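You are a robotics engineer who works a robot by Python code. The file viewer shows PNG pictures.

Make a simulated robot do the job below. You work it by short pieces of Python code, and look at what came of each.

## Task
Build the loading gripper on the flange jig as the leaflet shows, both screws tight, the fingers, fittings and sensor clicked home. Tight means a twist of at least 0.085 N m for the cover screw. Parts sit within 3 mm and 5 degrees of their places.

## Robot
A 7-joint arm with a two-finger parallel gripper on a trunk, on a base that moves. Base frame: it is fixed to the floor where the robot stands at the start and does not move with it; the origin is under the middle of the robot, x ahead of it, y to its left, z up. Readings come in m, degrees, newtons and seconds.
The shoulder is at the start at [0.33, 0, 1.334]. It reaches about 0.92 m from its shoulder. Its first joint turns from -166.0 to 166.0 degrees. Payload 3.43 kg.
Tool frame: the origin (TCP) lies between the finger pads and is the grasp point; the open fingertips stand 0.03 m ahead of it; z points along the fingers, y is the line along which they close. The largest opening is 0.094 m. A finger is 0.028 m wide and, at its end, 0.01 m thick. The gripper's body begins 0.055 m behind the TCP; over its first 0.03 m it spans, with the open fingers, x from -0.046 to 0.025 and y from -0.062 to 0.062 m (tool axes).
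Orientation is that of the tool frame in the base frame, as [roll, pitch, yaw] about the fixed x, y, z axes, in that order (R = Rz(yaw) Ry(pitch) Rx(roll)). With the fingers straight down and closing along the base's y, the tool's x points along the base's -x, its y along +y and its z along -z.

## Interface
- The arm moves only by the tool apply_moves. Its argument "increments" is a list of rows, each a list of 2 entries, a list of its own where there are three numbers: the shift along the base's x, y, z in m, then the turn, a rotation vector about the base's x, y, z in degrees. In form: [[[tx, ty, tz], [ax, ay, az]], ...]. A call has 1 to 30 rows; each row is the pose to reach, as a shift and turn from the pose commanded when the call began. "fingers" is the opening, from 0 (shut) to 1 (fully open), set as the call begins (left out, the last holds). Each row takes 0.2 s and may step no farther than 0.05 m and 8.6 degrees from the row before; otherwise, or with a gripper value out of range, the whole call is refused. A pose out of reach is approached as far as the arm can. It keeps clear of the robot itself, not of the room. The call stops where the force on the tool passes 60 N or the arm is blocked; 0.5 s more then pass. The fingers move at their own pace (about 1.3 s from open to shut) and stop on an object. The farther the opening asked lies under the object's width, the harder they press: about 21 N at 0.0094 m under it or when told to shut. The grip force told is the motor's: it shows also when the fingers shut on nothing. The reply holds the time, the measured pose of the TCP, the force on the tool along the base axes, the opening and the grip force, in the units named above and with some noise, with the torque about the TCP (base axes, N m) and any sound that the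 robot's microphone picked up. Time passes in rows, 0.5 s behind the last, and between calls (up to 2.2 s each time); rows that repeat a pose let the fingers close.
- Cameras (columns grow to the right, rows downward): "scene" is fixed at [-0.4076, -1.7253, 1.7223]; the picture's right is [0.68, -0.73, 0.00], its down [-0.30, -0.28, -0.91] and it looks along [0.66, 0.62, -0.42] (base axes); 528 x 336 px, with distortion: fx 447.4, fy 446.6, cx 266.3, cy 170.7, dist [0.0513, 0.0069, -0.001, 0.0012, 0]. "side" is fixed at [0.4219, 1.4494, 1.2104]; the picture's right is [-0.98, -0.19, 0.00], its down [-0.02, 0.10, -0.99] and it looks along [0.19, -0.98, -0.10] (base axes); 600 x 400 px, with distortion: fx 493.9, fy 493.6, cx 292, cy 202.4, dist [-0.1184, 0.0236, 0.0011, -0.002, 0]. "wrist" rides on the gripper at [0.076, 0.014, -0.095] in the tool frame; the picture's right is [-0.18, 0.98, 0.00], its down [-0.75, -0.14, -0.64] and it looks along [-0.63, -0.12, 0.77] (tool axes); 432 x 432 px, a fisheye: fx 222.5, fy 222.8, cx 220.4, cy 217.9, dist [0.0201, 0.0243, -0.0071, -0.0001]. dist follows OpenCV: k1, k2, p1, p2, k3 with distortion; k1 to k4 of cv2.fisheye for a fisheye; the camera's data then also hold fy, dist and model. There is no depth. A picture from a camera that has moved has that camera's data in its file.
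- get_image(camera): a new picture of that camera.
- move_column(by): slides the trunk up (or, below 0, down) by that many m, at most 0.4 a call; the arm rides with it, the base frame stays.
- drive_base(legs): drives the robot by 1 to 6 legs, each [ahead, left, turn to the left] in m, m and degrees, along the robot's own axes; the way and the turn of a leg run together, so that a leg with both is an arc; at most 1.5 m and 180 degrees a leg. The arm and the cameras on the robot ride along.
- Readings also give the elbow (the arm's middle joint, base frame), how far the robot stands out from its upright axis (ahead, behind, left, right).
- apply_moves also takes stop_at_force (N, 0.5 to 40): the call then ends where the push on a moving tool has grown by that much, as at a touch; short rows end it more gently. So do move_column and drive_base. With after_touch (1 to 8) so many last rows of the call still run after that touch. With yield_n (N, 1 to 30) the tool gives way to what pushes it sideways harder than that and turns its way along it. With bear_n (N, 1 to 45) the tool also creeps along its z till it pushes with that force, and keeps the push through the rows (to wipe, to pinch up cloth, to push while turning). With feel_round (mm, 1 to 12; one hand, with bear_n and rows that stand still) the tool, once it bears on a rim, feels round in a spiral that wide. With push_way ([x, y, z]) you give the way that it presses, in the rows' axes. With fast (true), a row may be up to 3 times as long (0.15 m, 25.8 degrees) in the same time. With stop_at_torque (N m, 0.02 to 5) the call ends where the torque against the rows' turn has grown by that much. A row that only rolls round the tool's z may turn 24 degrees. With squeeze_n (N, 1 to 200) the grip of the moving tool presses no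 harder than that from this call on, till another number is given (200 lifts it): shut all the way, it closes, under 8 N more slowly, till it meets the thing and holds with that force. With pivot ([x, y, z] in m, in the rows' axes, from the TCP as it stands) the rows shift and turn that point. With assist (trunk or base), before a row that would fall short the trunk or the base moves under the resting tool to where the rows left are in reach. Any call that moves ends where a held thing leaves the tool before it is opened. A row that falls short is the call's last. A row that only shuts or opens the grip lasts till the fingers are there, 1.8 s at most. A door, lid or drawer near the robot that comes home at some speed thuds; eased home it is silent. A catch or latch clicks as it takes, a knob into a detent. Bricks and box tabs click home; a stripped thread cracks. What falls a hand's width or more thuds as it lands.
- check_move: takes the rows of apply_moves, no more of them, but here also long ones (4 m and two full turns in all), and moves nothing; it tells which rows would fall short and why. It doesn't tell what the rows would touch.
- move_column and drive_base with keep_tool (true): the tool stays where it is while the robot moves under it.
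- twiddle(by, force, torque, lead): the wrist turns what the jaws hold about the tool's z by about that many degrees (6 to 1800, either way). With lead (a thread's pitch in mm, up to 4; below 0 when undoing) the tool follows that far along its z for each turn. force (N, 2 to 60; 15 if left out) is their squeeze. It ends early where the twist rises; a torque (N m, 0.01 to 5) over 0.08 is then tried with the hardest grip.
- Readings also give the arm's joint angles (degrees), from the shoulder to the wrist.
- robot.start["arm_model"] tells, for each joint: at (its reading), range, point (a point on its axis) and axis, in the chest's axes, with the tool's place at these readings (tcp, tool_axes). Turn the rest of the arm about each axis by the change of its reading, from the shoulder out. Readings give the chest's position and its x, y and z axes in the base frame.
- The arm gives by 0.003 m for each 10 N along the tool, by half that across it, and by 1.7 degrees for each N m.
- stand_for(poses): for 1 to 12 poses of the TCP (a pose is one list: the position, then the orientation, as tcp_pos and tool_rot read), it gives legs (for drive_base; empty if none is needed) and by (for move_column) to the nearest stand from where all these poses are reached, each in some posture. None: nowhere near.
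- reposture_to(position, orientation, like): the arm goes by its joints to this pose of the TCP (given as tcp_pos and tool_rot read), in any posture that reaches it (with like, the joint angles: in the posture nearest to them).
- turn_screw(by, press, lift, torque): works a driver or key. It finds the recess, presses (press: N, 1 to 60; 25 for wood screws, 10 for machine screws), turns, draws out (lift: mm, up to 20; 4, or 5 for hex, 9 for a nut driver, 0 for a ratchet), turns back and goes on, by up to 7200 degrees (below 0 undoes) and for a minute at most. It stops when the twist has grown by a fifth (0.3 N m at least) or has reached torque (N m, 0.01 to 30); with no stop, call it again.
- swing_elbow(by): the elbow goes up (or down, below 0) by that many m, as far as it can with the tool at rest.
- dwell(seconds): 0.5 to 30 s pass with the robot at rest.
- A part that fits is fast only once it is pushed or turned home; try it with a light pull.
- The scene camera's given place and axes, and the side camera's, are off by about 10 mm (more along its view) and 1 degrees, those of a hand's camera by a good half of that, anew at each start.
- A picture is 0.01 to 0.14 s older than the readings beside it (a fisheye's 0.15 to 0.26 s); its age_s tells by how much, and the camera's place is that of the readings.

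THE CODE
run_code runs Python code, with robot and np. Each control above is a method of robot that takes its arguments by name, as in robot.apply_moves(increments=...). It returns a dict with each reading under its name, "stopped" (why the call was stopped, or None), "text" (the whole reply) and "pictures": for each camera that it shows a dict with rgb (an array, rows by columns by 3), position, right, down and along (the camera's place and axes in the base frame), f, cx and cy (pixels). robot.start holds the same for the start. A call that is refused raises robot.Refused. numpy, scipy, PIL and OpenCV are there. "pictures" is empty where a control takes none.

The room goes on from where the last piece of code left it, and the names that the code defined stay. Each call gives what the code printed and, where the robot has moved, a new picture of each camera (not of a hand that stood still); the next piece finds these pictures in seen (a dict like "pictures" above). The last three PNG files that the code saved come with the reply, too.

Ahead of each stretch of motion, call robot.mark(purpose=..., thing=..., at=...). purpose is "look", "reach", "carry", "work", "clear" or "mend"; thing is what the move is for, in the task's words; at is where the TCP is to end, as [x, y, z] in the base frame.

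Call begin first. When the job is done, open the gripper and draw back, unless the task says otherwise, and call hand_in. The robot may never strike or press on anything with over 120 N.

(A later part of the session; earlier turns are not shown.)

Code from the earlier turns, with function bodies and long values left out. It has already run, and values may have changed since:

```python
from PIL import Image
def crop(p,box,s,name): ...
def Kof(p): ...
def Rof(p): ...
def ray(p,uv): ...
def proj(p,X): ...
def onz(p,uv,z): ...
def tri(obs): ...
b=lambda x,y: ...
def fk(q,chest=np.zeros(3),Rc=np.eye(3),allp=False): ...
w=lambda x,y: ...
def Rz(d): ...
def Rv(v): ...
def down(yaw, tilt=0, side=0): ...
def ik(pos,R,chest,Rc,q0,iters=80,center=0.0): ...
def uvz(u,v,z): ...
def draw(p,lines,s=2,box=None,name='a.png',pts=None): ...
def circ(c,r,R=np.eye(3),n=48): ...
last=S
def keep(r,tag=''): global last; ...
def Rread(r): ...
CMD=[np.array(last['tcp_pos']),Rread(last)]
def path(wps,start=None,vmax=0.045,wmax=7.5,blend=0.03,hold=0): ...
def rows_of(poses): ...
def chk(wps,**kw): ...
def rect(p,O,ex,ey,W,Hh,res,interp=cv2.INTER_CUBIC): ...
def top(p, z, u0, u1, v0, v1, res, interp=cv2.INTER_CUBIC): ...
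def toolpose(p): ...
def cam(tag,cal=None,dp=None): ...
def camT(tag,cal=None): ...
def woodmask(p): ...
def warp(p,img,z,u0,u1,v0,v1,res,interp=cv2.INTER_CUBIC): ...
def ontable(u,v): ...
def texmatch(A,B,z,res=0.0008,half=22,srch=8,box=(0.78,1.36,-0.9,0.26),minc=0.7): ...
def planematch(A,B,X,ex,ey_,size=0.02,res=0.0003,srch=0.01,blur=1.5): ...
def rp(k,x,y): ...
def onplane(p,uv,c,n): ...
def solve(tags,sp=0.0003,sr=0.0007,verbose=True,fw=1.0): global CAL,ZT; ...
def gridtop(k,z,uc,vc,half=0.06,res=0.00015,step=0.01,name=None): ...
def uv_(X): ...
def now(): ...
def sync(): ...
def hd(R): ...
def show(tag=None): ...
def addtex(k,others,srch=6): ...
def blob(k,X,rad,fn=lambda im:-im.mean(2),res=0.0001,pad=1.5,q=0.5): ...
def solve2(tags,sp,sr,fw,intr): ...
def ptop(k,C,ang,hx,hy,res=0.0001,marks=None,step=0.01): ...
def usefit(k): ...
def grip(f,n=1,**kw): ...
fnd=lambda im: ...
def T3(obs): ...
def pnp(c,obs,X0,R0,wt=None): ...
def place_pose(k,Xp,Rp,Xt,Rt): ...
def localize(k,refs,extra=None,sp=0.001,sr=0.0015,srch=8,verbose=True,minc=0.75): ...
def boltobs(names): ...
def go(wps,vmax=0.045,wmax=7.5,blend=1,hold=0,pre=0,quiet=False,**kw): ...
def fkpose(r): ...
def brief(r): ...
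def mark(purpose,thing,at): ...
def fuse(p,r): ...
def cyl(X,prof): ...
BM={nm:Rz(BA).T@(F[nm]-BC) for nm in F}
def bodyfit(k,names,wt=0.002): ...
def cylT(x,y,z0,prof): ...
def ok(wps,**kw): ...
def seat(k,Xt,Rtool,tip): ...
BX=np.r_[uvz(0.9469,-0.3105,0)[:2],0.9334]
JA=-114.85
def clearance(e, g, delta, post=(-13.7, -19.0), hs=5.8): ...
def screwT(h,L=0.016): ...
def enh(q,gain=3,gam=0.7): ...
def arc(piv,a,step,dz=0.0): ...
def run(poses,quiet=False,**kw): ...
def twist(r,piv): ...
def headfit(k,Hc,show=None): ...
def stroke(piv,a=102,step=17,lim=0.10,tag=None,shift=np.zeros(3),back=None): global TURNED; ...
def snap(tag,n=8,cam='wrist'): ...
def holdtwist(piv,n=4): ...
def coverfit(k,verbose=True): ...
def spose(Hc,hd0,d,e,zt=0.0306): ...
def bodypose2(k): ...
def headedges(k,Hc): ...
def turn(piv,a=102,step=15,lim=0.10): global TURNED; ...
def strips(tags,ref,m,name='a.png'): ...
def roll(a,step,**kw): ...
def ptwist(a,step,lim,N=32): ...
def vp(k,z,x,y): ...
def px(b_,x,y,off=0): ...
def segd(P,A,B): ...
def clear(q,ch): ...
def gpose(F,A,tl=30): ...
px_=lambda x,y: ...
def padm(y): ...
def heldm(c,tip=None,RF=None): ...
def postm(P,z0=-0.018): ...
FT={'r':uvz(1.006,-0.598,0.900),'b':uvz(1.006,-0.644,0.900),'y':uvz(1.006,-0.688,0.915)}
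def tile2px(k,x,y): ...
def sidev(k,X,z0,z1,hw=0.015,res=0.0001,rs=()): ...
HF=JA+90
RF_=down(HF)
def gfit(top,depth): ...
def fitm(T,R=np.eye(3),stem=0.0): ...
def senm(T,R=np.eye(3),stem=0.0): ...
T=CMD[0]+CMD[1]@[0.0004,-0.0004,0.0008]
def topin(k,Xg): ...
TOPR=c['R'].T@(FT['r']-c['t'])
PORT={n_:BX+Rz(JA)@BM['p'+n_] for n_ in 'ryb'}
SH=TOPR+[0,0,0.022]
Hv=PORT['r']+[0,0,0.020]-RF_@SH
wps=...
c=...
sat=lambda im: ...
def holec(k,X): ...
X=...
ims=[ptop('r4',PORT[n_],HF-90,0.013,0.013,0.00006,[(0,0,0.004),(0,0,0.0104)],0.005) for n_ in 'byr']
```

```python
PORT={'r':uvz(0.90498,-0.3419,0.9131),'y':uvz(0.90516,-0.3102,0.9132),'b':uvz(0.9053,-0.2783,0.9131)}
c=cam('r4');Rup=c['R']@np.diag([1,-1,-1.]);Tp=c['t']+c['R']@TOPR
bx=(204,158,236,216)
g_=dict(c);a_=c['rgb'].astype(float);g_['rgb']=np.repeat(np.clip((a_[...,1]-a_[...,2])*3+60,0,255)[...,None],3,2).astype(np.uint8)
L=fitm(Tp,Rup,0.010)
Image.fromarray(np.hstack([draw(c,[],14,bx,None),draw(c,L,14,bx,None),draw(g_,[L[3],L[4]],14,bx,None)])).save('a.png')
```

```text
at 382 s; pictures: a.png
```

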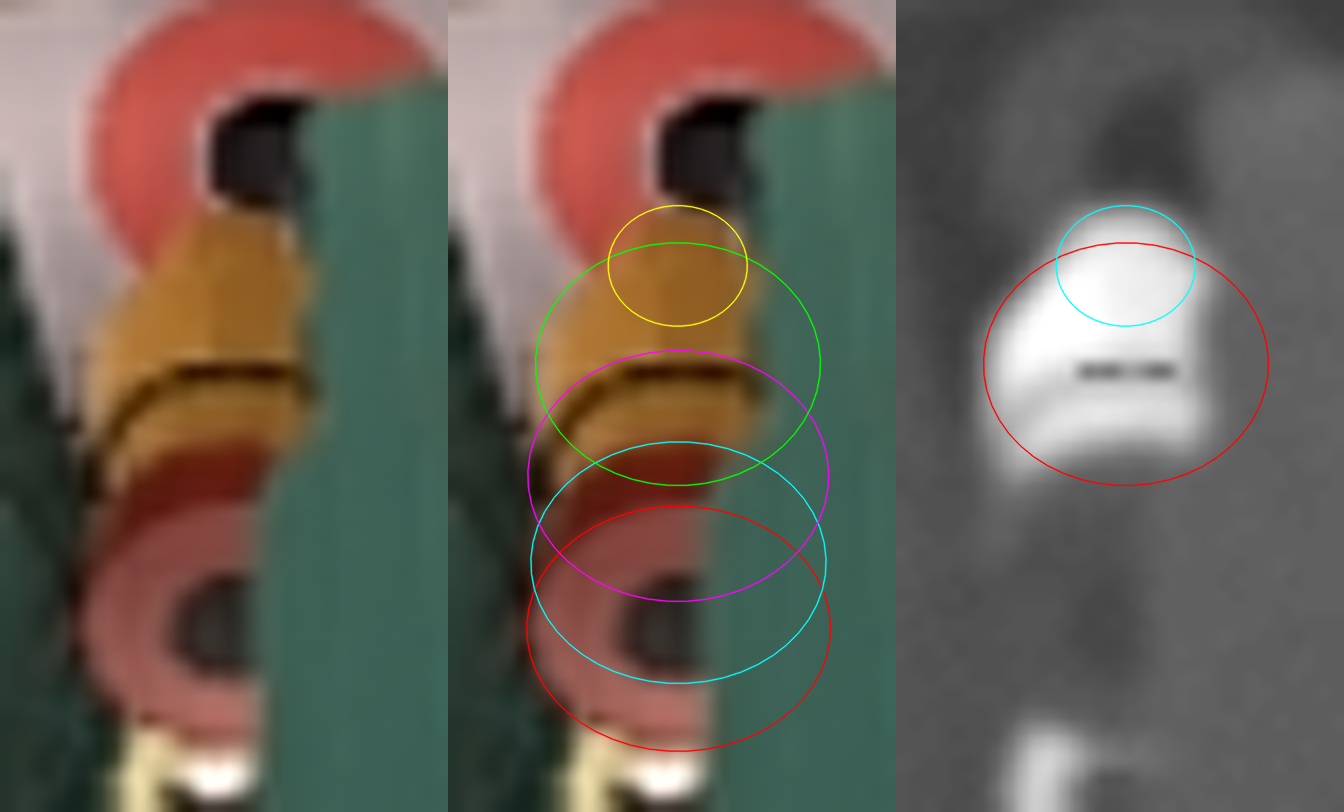

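```python
T=seat('r4',PORT['r']+[0,0,0.0125],RF_,SH)
r=go([(T+[0,0,0.004],RF_,0.003),(T,RF_,0.003)])
snap('r5');localize('r5',['p3','p6','t3','r4'],sp=0.001,sr=0.002)
c=cam('r5');print('shoulder',np.round(uv_(c['t']+c['R']@SH-PORT['r'])*1000,2),'tip',np.round(uv_(c['t']+c['R']@(SH+[0,0,0.01])-PORT['r'])*1000,2))
for n_ in 'yb': print(n_,np.round(uv_(holec('r5',PORT[n_])[1]-PORT[n_])*1000,2))
```

```text
shift mm [ 0.23  2.48 -8.97] turn [ 0.26 -0.24  0.26]
t 383.6 uvz [ 900.5 -338.   965.2] fk [ 899.8 -338.6  964.5] rot [179.8, 0.4, 155.4] F [ 0.1 -0.2 -0.4] T [-0.    0.01  0.04] gap 0.0121 grip 21.3 elbow [ 0.98 -0.02  1.16]
    joint angles: [-36.9, 63.3, 109.5, 133.2, -57.3, -95.5, -99.0]
    joints allow a turn about the tool's z of: [310.0, -90.0]
r5 n [116, 115, 110, 163] 0 rms 0.51 dp [-0.06  0.11  0.02] [0.31 0.03 1.3 ] sd mm [0.01 0.03 0.01] 
   tool [ 900.12 -338.76  965.72] hd -24.61 lean u,v [0.41 0.13]
shoulder [ 0.45  3.12 12.59] tip [0.52 3.14 2.59]
y [ 0.58 -0.1   0.  ]
b [0.43 0.14 0.  ]
at 384 s; pictures: scene, wrist, side
```

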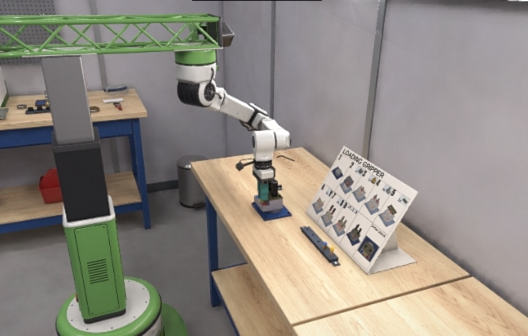

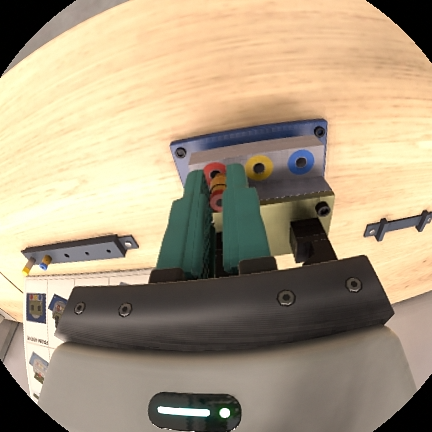

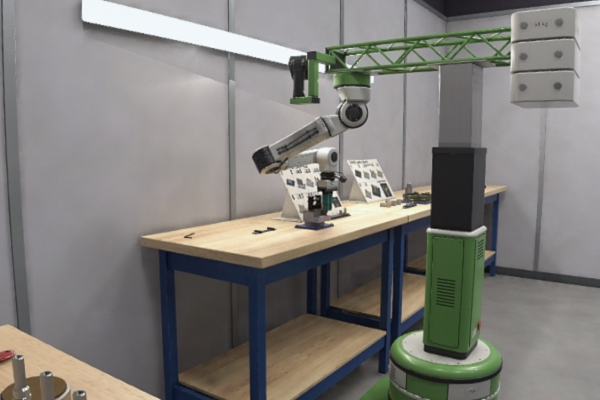

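```python
usefit('r5')
T=CMD[0]+uvz(-0.0001,-0.0028,-0.0003);R_=CMD[1].copy()
r=run([((CMD[0]+T)/2,R_)]+[(T,R_)]*4)
snap('r6');localize('r6',['p3','p6','t3','r4'],sp=0.001,sr=0.002)
c=cam('r6');print('shoulder',np.round(uv_(c['t']+c['R']@SH-PORT['r'])*1000,2),'tip',np.round(uv_(c['t']+c['R']@(SH+[0,0,0.01])-PORT['r'])*1000,2))
for n_ in 'yb': print(n_,np.round(uv_(holec('r6',PORT[n_])[1]-PORT[n_])*1000,2))
Rup=c['R']@np.diag([1,-1,-1.]);Tp=c['t']+c['R']@TOPR
bx=(198,156,240,216)
Image.fromarray(np.hstack([draw(c,[],14,bx,None),draw(c,fitm(Tp,Rup,0.010)[3:]+[circ(PORT['r'],0.004),circ(PORT['r'],0.0104)],14,bx,None)])).save('a.png')
```

```text
t 384.7 uvz [ 899.7 -341.4  963.1] fk [ 899.9 -341.9  963.6] rot [179.8, 0.4, 155.4] F [ 0.1  0.5 -0.2] T [ 0.02 -0.01  0.01] gap 0.0121 grip 20.5 elbow [ 0.99 -0.03  1.16]
    mean force: [0.32, 0.03, -0.32]
    joint angles: [-36.3, 63.0, 109.3, 132.8, -57.2, -95.6, -99.2]
    joints allow a turn about the tool's z of: [310.0, -90.0]
r6 n [112, 111, 104, 157] 0 rms 0.49 dp [-0.08  0.09 -0.01] [0.37 0.02 0.86] sd mm [0.01 0.03 0.01] 
   tool [ 900.19 -341.77  964.16] hd -24.59 lean u,v [0.42 0.1 ]
shoulder [ 0.52  0.1  11.02] tip [0.6  0.12 1.02]
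y [-0.01 -0.01  0.  ]
b [0.4  0.21 0.  ]
at 385 s; pictures: scene, wrist, side, a.png
```

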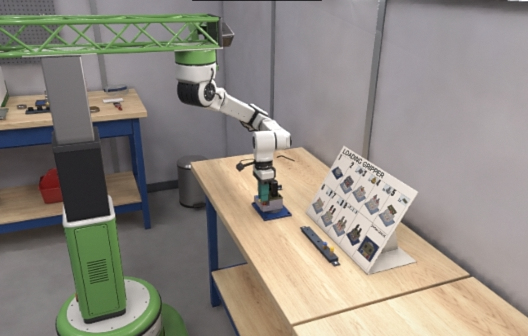

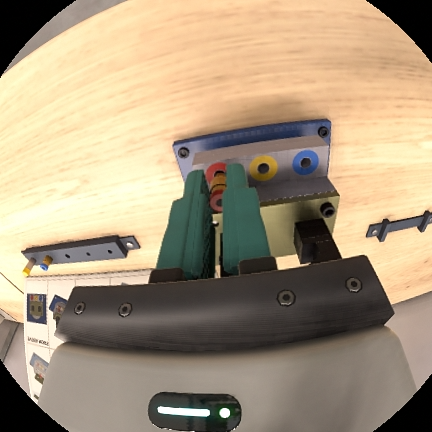

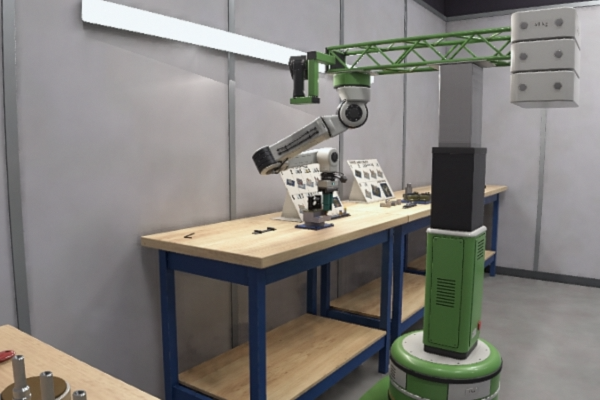

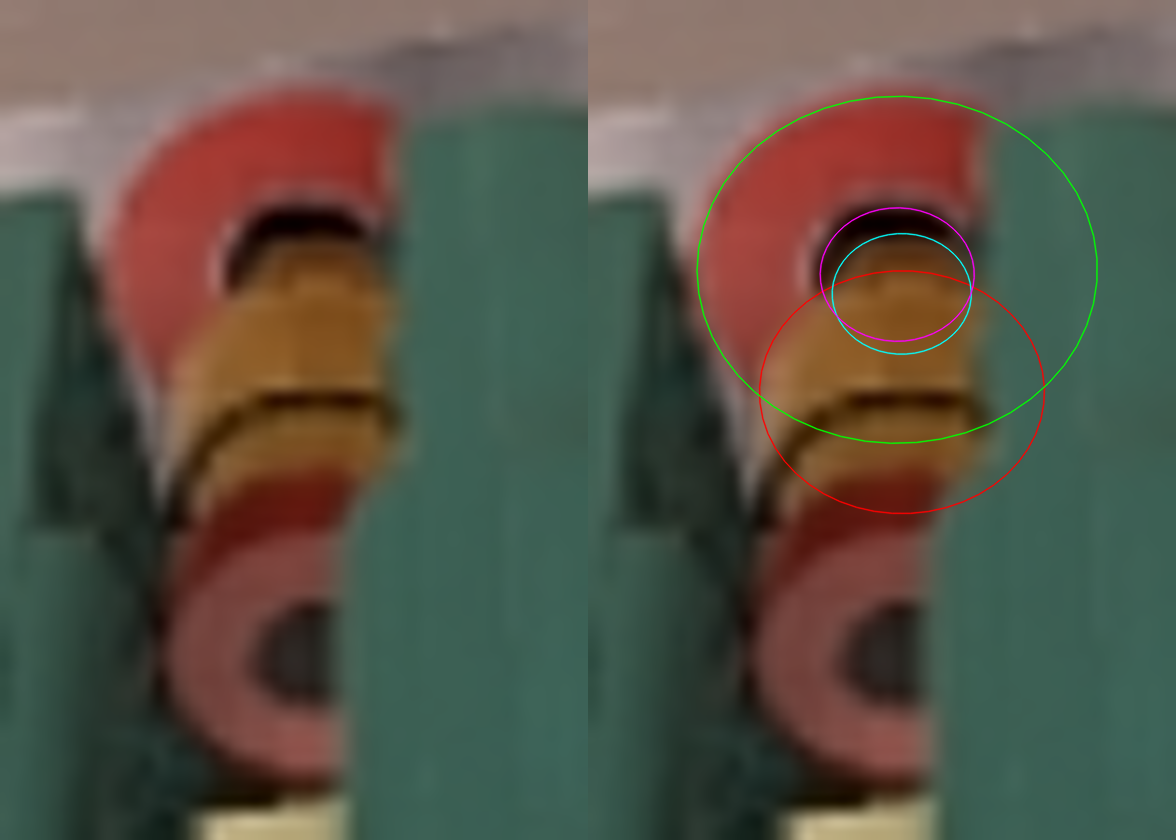

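```python
usefit('r6')
T=CMD[0]+uvz(-0.0007,-0.0001,0);R_=CMD[1].copy()
mark('work','push the red fitting home',T-[0,0,0.011])
r=run([(T,R_),(T-[0,0,0.0005],R_)]+[(T-[0,0,0.0005+0.0011*i],R_) for i in range(1,7)],stop_at_force=5)
snap('r7');localize('r7',['p3','p6','t3','r4'],sp=0.001,sr=0.002)
c=cam('r7');print('shoulder',np.round(uv_(c['t']+c['R']@SH-PORT['r'])*1000,2))
Rup=c['R']@np.diag([1,-1,-1.]);Tp=c['t']+c['R']@TOPR
bx=(198,156,240,216)
Image.fromarray(np.hstack([draw(c,[],14,bx,None),draw(c,fitm(Tp,Rup,0.010)+[circ(PORT['r'],0.004)],14,bx,None)])).save('a.png')
```

```text
t 386.7 uvz [ 899.3 -342.   957.5] fk [ 899.4 -342.3  957.7] rot [179.8, 0.4, 155.4] F [ 0.1 -1.2  0.8] T [-0.03  0.05  0.01] gap 0.0121 grip 20.4 elbow [ 0.98 -0.02  1.16]
    joint angles: [-36.5, 62.6, 110.1, 132.3, -56.4, -95.1, -98.9]
    joints allow a turn about the tool's z of: [310.0, -90.0]
r7 n [100, 99, 100, 140] 0 rms 0.47 dp [-0.11  0.09 -0.04] [0.17 0.03 1.29] sd mm [0.01 0.04 0.02] 
   tool [ 899.63 -342.17  958.74] hd -24.6 lean u,v [0.37 0.09]
shoulder [-0.07 -0.32  5.6 ]
at 387 s; pictures: scene, wrist, side, a.png
```

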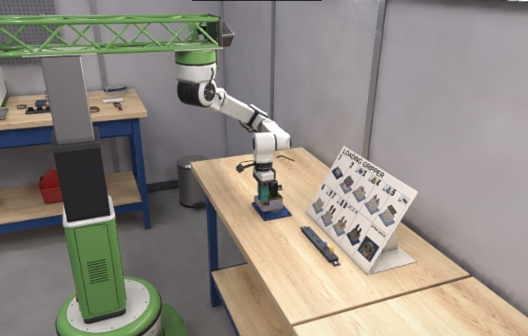

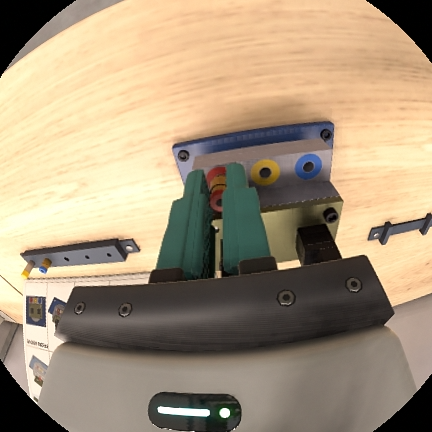

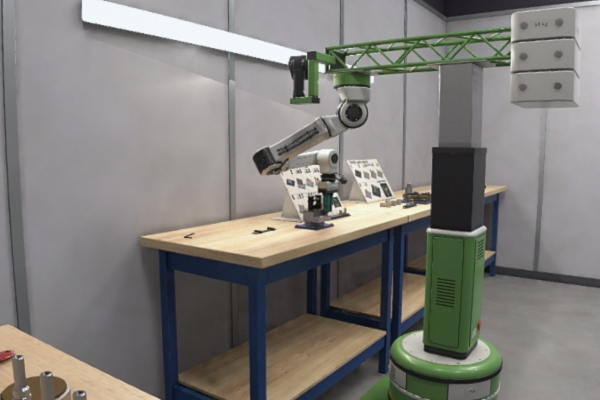

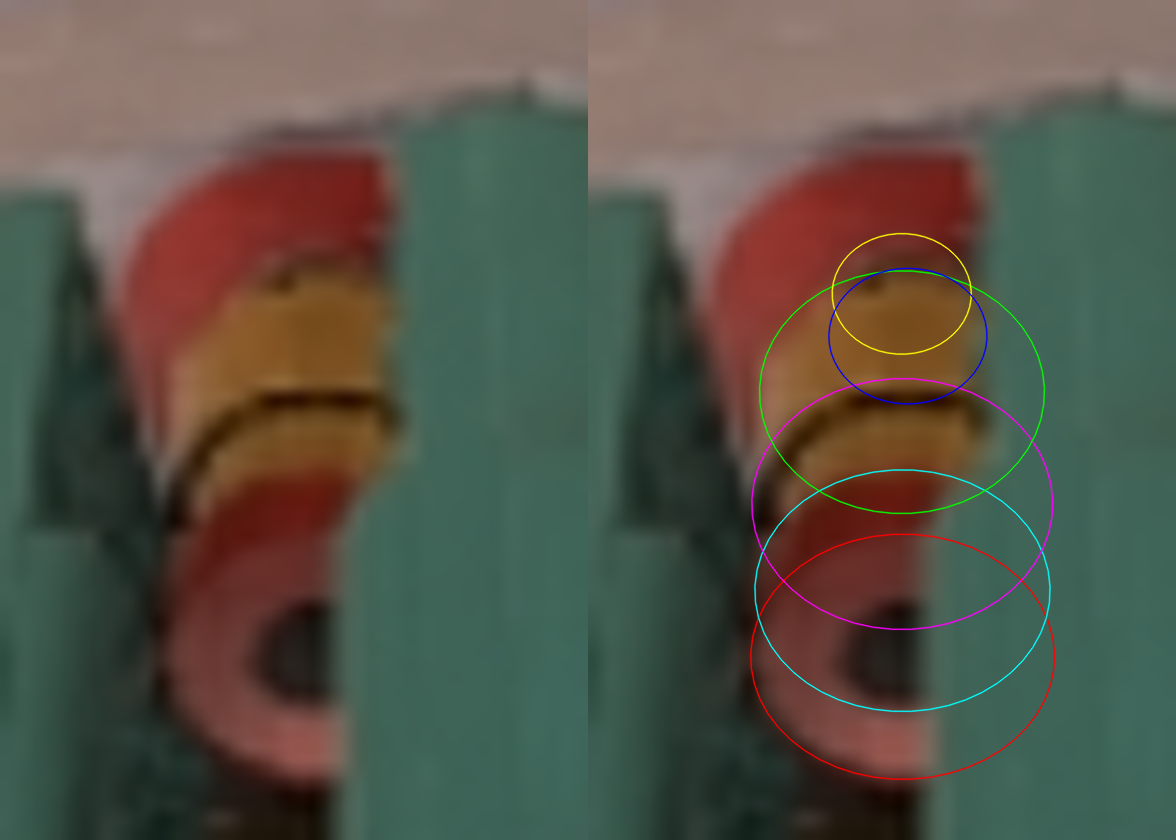

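```python
T=CMD[0].copy();R_=CMD[1].copy()
r=run([(T-[0,0,0.001*i],R_) for i in range(1,13)],stop_at_force=13)
snap('r8');localize('r8',['p3','p6','t3','r4'],sp=0.001,sr=0.002)
c=cam('r8');print('shoulder',np.round(uv_(c['t']+c['R']@SH-PORT['r'])*1000,2))
Rup=c['R']@np.diag([1,-1,-1.]);Tp=c['t']+c['R']@TOPR
bx=(198,160,240,220)
Image.fromarray(np.hstack([draw(enh(c,1.6,0.8),[],14,bx,None),draw(enh(c,1.6,0.8),fitm(Tp,Rup,0.010)[:4]+[circ(PORT['r'],0.007)],14,bx,None)])).save('a.png')
```

```text
t 389.3 uvz [ 899.5 -342.4  953.2] fk [ 899.2 -341.9  952.1] rot [179.8, 0.4, 155.4] F [-0.3 -0.1  1.5] T [-0.01 -0.02 -0.05] gap 0.0121 grip 21.2 elbow [ 0.98 -0.02  1.16]
    joint angles: [-36.8, 62.3, 110.9, 131.9, -55.6, -94.6, -98.5]
    joints allow a turn about the tool's z of: [310.0, -90.0]
    heard: snap
    stopped in row 11: the force on the tool changed by as much as was asked; the commanded pose now lies on the row's line, as far along as the tool got
r8 n [104, 102, 96, 138] 0 rms 0.46 dp [-0.1   0.1  -0.02] [0.46 0.06 0.  ] sd mm [0.01 0.03 0.02] 
   tool [ 899.42 -341.99  952.42] hd -24.6 lean u,v [0.45 0.04]
shoulder [-0.22 -0.17 -0.71]
at 389 s; pictures: scene, wrist, side, a.png
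```

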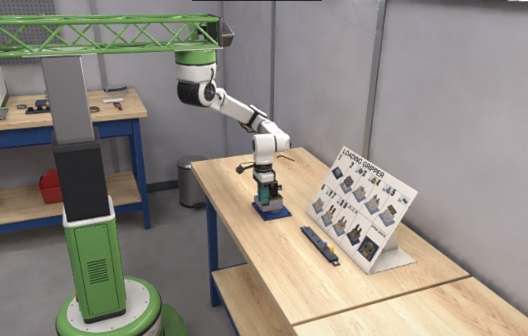

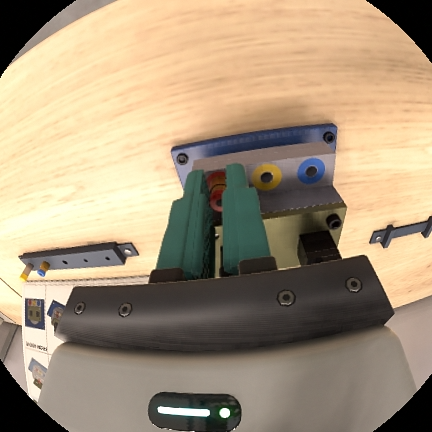

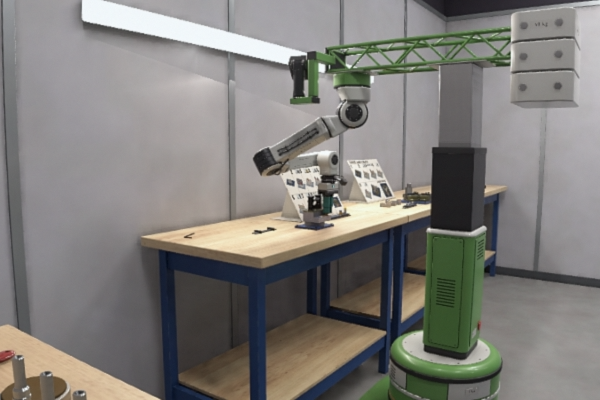

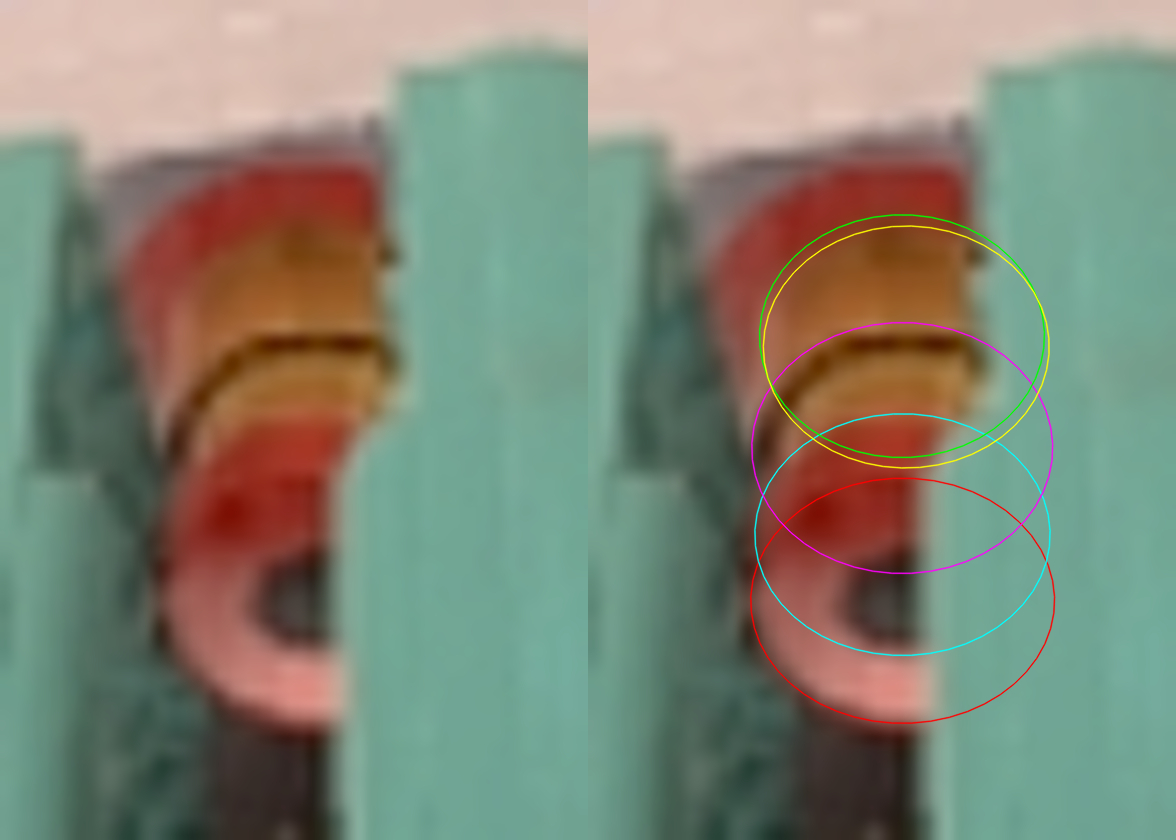

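```python
def pulltest(what):
    T=CMD[0].copy();z0=last['tcp_pos'][2]
    mark('work','try the %s with a light pull'%what,T+[0,0,0.002])
    r=go([(T+[0,0,0.005],CMD[1].copy(),0.0009)],stop_at_force=5,hold=2)
    print('rose mm',round((r['tcp_pos'][2]-z0)*1000,1));return r['stopped'] is not None and r['tcp_pos'][2]-z0<0.002
held=pulltest('red fitting');print(held)
if held:
    snap('r9');localize('r9',['p3','p6','t3','r4'],sp=0.001,sr=0.002);usefit('r9')
    GY=gfit(FT['y'],0.018);Hv=GY+[0,0,0.036]
    wps=[(CMD[0]+uvz(-0.001,0,0.022),RF_,0.015),(uvz(0.895,-0.39,0.992),RF_),(uvz(0.95,-0.56,0.99),RF_),(Hv+[0,0,0.014],RF_),(Hv,RF_,0.012)]
    if ok(wps):
        mark('clear','red fitting',wps[0][0]);grip(0.27)
        mark('reach','yellow sensor',GY)
        r=go(wps,hold=1)
        snap('y1');localize('y1',['s1','t1','t2','r1','r2'],sp=0.0008,sr=0.002)
        c=cam('y1');draw(c,senm(FT['y'])+fitm(FT['b']),7,(180,130,320,220),'a.png')
```

```text
t 390.6 uvz [ 899.5 -342.4  953.2] fk [ 899.1 -342.1  951.9] rot [179.8, 0.4, 155.4] F [-1.2  0.7  0.4] T [-0.02  0.    0.04] gap 0.0121 grip 21.1 elbow [ 0.98 -0.02  1.16]
    joint angles: [-36.8, 62.2, 110.9, 131.8, -55.6, -94.6, -98.4]
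    joints allow a turn about the tool's z of: [310.0, -90.0]
    stopped in row 4: the force on the tool changed by as much as was asked; the commanded pose now lies on the row's line, as far along as the tool got
rose mm 0.0
True
r9 n [103, 102, 96, 138] 0 rms 0.46 dp [-0.1   0.09 -0.03] [0.57 0.17 0.13] sd mm [0.01 0.03 0.02] 
   tool [ 899.44 -341.95  952.44] hd -24.62 lean u,v [0.41 0.04]
t 391.3 uvz [ 899.7 -342.4  952.8] fk [ 899.3 -342.2  951.8] rot [179.8, 0.4, 155.4] F [0.3 0.  0.4] T [0.02 0.01 0.  ] gap 0.0255 grip 0.2 elbow [ 0.98 -0.02  1.16]
    mean force: [-0.15, 0.04, 0.27]
    joint angles: [-36.9, 62.2, 110.9, 131.8, -55.6, -94.5, -98.4]
    joints allow a turn about the tool's z of: [310.0, -90.0]
t 394.3 uvz [1004.1 -689.6  949.5] fk [1003.3 -690.2  950.5] rot [179.6, -0.1, 154.8] F [-0.5  0.3 -0.2] T [ 0.03 -0.03 -0.01] gap 0.0255 grip 0.0 elbow [ 1.   -0.36  1.19]
    joint angles: [24.7, 65.8, 79.8, 60.5, -64.2, -86.9, -82.9]
    joints allow a turn about the tool's z of: [250.0, -90.0]
y1 n [6, 13, 25, 31, 26] 0 rms 0.5 dp [ 0.09  0.03 -0.03] [-0.02  1.01  0.61] sd mm [0.16 0.13 0.12] 
   tool [1003.23 -689.26  950.72] hd -25.13 lean u,v [-0.18  0.48]
at 394 s; pictures: scene, wrist, side, a.png
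```

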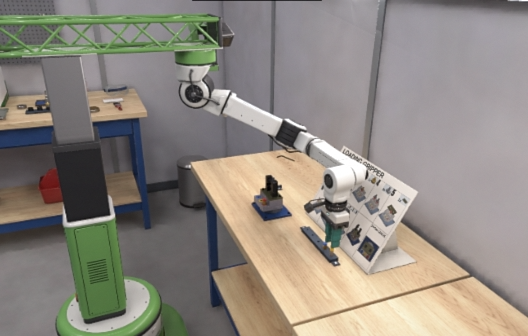

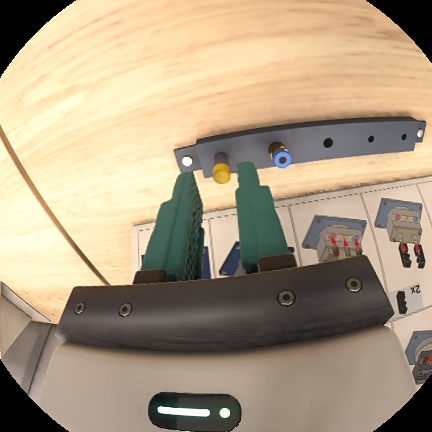

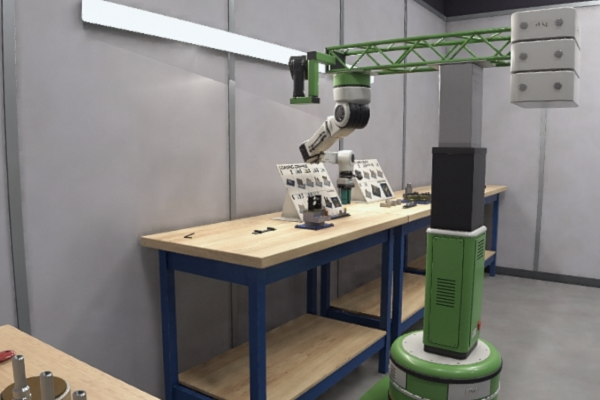

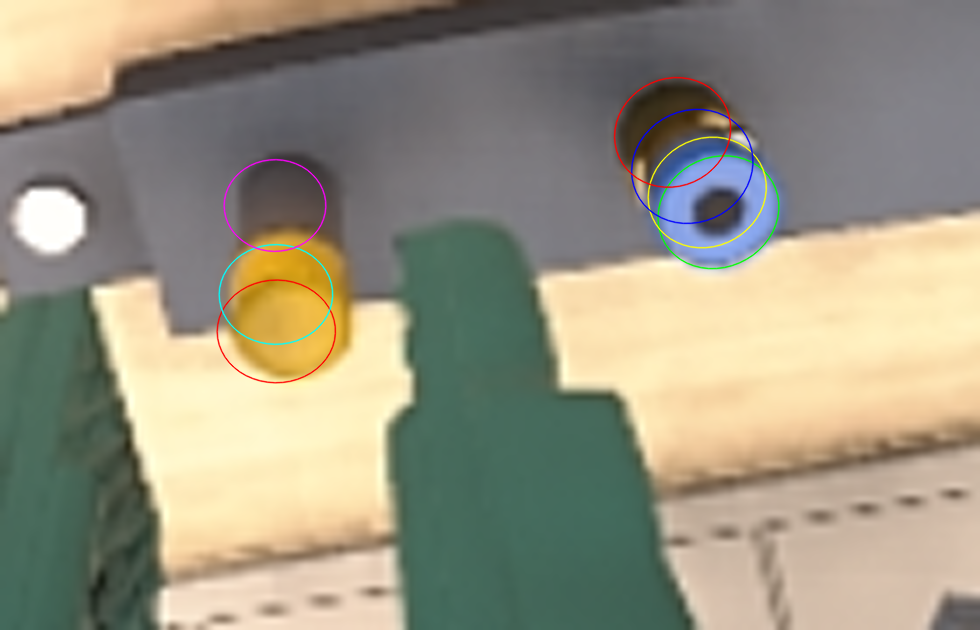

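```python
FT['y']=uvz(1.0057,-0.6876,0.9045)
ims=[]
for k in ('y1','r1','r2','t2'):
    c=cam(k);uv=proj(c,FT['y']-[0,0,0.015]).astype(int)
    ims.append(draw(c,[circ(FT['y'],0.0061),circ(FT['y']-[0,0,0.0095],0.0061),circ(np.r_[FT['y'][:2],0.8735],0.006)],8,(uv[0]-21,uv[1]-26,uv[0]+21,uv[1]+26),None))
Image.fromarray(np.hstack(ims)).save('a.png')
```

```text
at 394 s; pictures: a.png
```

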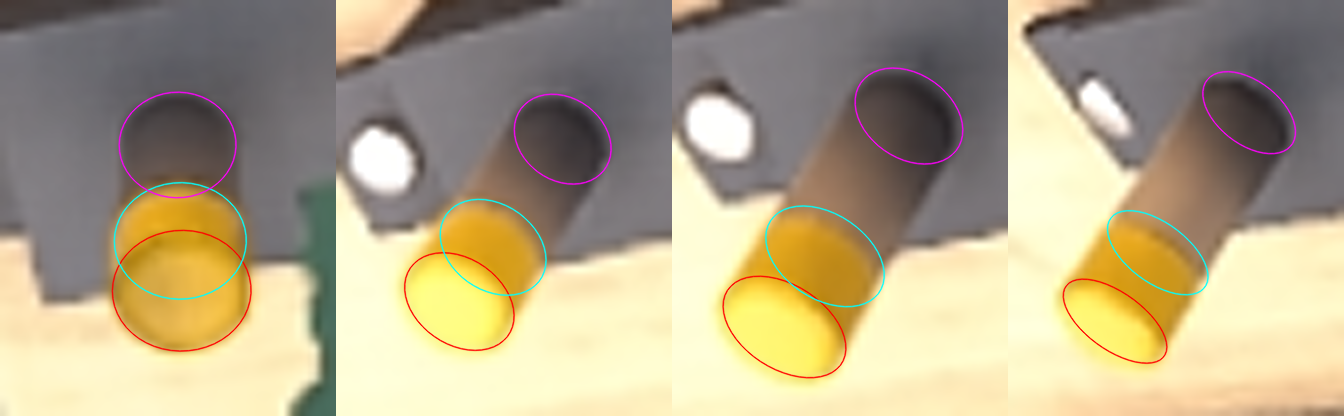

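```python
FT['y']=uvz(1.0057,-0.6878,0.9048)
usefit('y1');GY=gfit(FT['y'],0.018)
wps=[(GY,RF_,0.012)]
if ok(wps):
    r=go(wps,hold=1)
    snap('y2');localize('y2',['t2','r1','r2','y1'],sp=0.0008,sr=0.002)
    c=cam('y2');tt=c['R'].T@(FT['y']-c['t']);print('top in tool',np.round(tt*1000,2))
    if abs(tt[1])<0.002 and abs(tt[0]+0.0045)<0.002:
        usefit('y2');T=CMD[0]+CMD[1]@[0,(tt[1]+0.0001)*0.9,0]
        r=run([(T,CMD[1].copy())]*5,fingers=0.0)
        snap('y3');localize('y3',['t2','r1','r2','y1','y2'],sp=0.0008,sr=0.002)
        c=cam('y3');tt=c['R'].T@(FT['y']-c['t']);print('top in tool',np.round(tt*1000,2))
    def senm(T,R=np.eye(3),stem=0.0):
        L=[circ(T-R[:,2]*d_,r_,R) for d_,r_ in ((0,0.0061),(0.009,0.0061),(0.0313,0.006))]
        if stem: L.append(circ(T-R[:,2]*(0.0313+stem),0.0036,R))
        return L
    bx=(198,160,240,230)
    Image.fromarray(np.hstack([draw(enh(cam('y2'),1.4,0.8),senm(FT['y']),11,bx,None),draw(enh(c,1.4,0.8),[],11,bx,None),draw(enh(c,1.4,0.8),senm(FT['y']),11,bx,None)])).save('a.png')
```

```text
t 395.7 uvz [1002.1 -689.2  916.5] fk [1000.7 -688.8  916.2] rot [-179.8, 0.1, 155.3] F [-0.5 -0.3 -0.7] T [0.05 0.01 0.  ] gap 0.0255 grip 0.1 elbow [ 0.99 -0.36  1.17]
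    joint angles: [25.1, 62.9, 80.2, 58.5, -61.9, -83.5, -82.4]
    joints allow a turn about the tool's z of: [250.0, -90.0]
y2 n [18, 23, 19, 41] 0 rms 0.41 dp [-0.    0.04 -0.  ] [0.21 1.19 0.5 ] sd mm [0.1  0.07 0.1 ] 
   tool [1000.95 -688.04  916.72] hd -24.6 lean u,v [ 0.06 -0.25]
top in tool [-4.73  0.3  11.93]
t 397.5 uvz [1000.9 -687.4  917. ] fk [1000.6 -688.   917.1] rot [-179.8, 0.1, 155.3] F [0.3 0.7 0.9] T [ 0.04 -0.01 -0.01] gap 0.0114 grip 21.3 elbow [ 0.99 -0.36  1.18]
    mean force: [0.22, -0.08, 1.07]
    joint angles: [24.9, 62.9, 80.2, 58.9, -61.8, -83.7, -82.6]
    joints allow a turn about the tool's z of: [250.0, -90.0]
y3 n [18, 23, 19, 34, 35] 0 rms 0.45 dp [ 0.03  0.12 -0.03] [ 1.24  0.74 -0.7 ] sd mm [0.09 0.05 0.1 ] 
   tool [1001.49 -686.94  916.49] hd -24.6 lean u,v [ 0.01 -0.24]
top in tool [-4.21 -0.8  11.69]
at 398 s; pictures: scene, wrist, side, a.png
```

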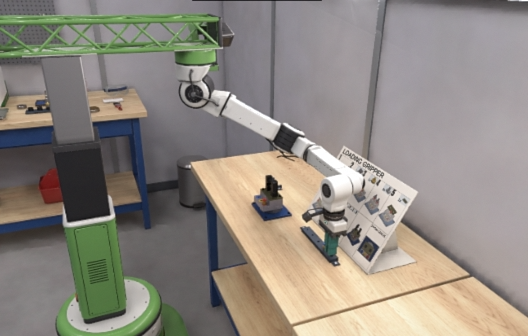

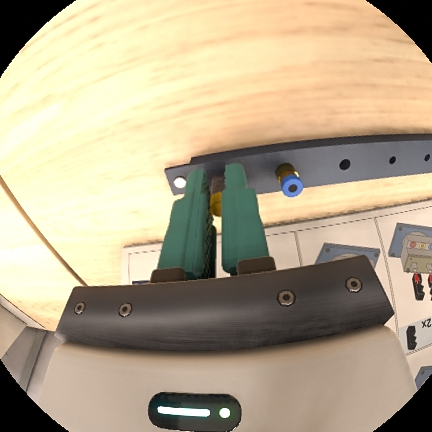

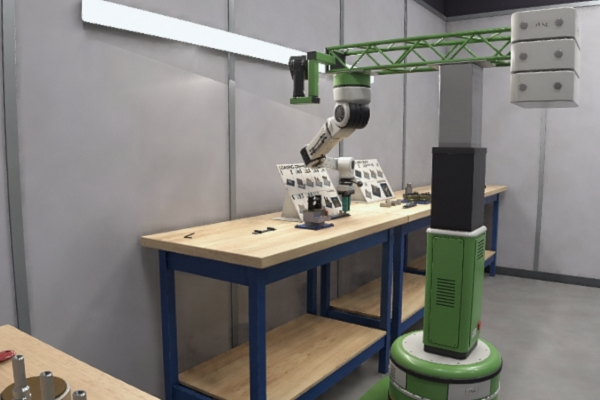

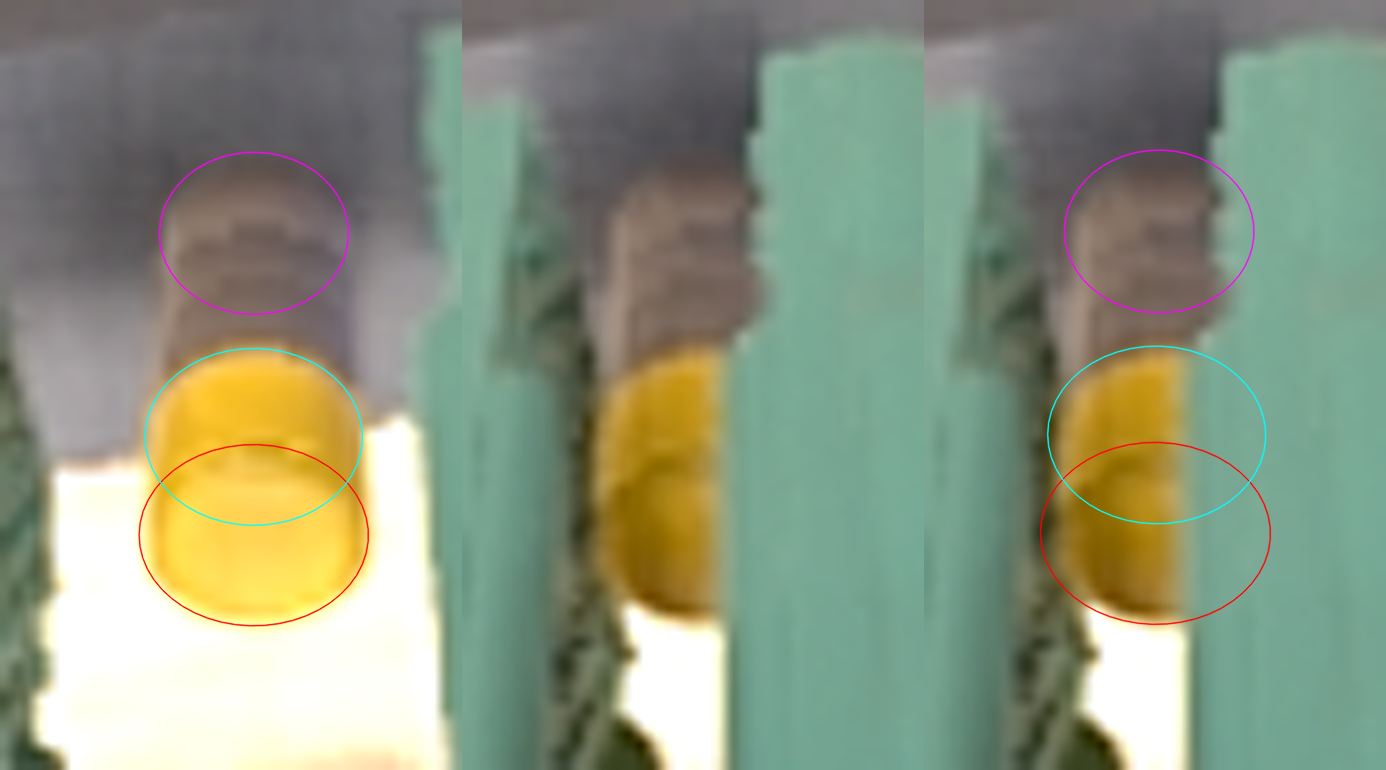

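```python
usefit('y3');c=cam('y3')
TOPY=np.array([-0.00425,-0.0001,0.0117]);SHY=TOPY+[0,0,0.0313]
Hv=PORT['y']+[0,0,0.017]-RF_@SHY
wps=[(CMD[0]+uvz(0,-0.0003,0.018),CMD[1].copy(),0.008),(CMD[0]+[0,0,0.05],CMD[1].copy(),0.025),(uvz(0.935,-0.52,1.005),RF_),(uvz(0.896,-0.375,1.007),RF_),(Hv+uvz(-0.001,-0.002,0.028),RF_,0.03),(Hv,RF_,0.009)]
print(len(path(wps)));print(np.round([uv_(P+R@(SHY+[0,0,0.012])) for P,R in path(wps)][-10:],4))
if ok(wps):
    mark('carry','yellow sensor into the yellow port',Hv-[0,0,0.017])
    r=go(wps,hold=1)
    snap('y4');localize('y4',['p3','p6','t3','r6'],sp=0.001,sr=0.002)
    c=cam('y4');print('shoulder',np.round(uv_(c['t']+c['R']@SHY-PORT['y'])*1000,2))
    print('b',np.round(uv_(holec('y4',PORT['b'])[1]-PORT['b'])*1000,2))
    Rup=c['R']@np.diag([1,-1,-1.]);Tp=c['t']+c['R']@TOPY
    bx=(165,150,245,225)
    Image.fromarray(np.hstack([draw(enh(c,1.3,0.8),[],9,bx,None),draw(enh(c,1.3,0.8),senm(Tp,Rup,0.010)+[circ(PORT['y'],0.004)]+fitm(PORT['r']+[0,0,0.022]),9,bx,None)])).save('a.png')
```

```text
18
[[ 0.9338 -0.4993  0.95  ]
 [ 0.9222 -0.4568  0.9509]
 [ 0.9107 -0.4142  0.9515]
 [ 0.9025 -0.3748  0.9512]
 [ 0.9022 -0.3434  0.9491]
 [ 0.9038 -0.319   0.9454]
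 [ 0.9045 -0.3116  0.938 ]
 [ 0.9048 -0.311   0.9292]
 [ 0.9051 -0.3104  0.9212]
 [ 0.9052 -0.3102  0.9182]]
t 401.8 uvz [ 902.6 -312.   973.3] fk [ 900.8 -312.   973.1] rot [179.9, 0.1, 155.0] F [-0.5  0.3  0. ] T [-0.01  0.02  0.01] gap 0.0114 grip 21.0 elbow [0.98 0.01 1.19]
    joint angles: [-40.7, 68.6, 111.7, 135.9, -59.8, -91.3, -98.1]
    joints allow a turn about the tool's z of: [310.0, -90.0]
y4 n [134, 133, 136, 149] 0 rms 0.55 dp [-0.14  0.08  0.  ] [-0.07  0.39 -0.02] sd mm [0.01 0.03 0.01] 
   tool [ 901.29 -311.79  973.05] hd -25.06 lean u,v [ 0.11 -0.15]
shoulder [ 0.46 -1.84 16.86]
b [ 0.98 -0.02  0.  ]
at 402 s; pictures: scene, wrist, side, a.png
```

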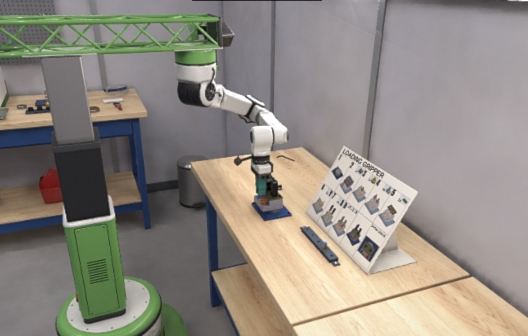

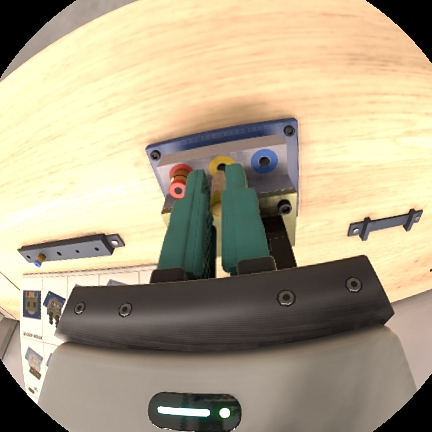

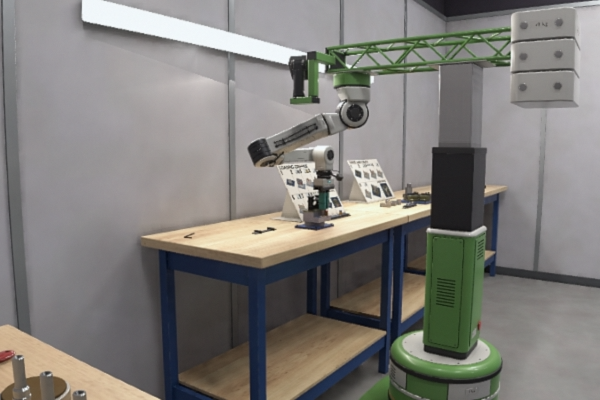

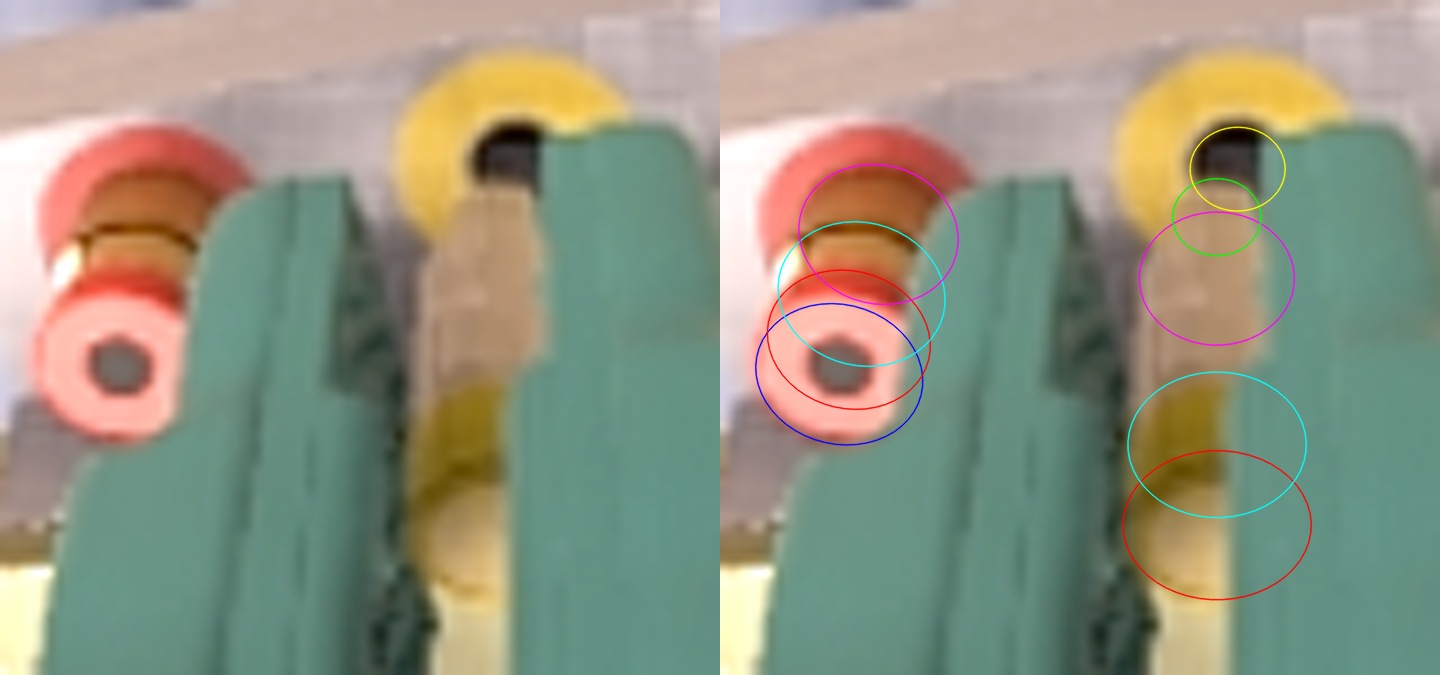

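```python
T=CMD[0]+uvz(-0.0004,0.0001,-0.0048);R_=CMD[1].copy()
r=run([(CMD[0]+(T-CMD[0])*s_,R_) for s_ in (0.4,0.8,1,1)])
snap('y5');localize('y5',['p3','p6','t3','r6'],sp=0.001,sr=0.002)
c=cam('y5');print('shoulder',np.round(uv_(c['t']+c['R']@SHY-PORT['y'])*1000,2))
Rup=c['R']@np.diag([1,-1,-1.]);Tp=c['t']+c['R']@TOPY
bx=(198,152,240,212)
Image.fromarray(np.hstack([draw(c,[],14,bx,None),draw(c,senm(Tp,Rup,0.010)[2:]+[circ(PORT['y'],0.004),circ(PORT['y'],0.0104)],14,bx,None)])).save('a.png')
```

```text
t 402.6 uvz [ 900.6 -311.9  969.8] fk [ 900.9 -311.4  969.2] rot [180.0, 0.1, 155.0] F [ 0.4  0.2 -0.3] T [ 0.04 -0.02 -0.02] gap 0.0114 grip 20.8 elbow [0.98 0.01 1.19]
    joint angles: [-40.9, 68.4, 112.3, 135.6, -59.2, -91.0, -97.9]
    joints allow a turn about the tool's z of: [310.0, -90.0]
y5 n [135, 133, 133, 149] 0 rms 0.49 dp [-0.13  0.08 -0.03] [-0.11  0.16  0.35] sd mm [0.01 0.03 0.01] 
   tool [ 900.95 -311.45  969.74] hd -25.06 lean u,v [ 0.12 -0.13]
shoulder [ 0.13 -1.49 13.55]
at 403 s; pictures: scene, wrist, side, a.png
```

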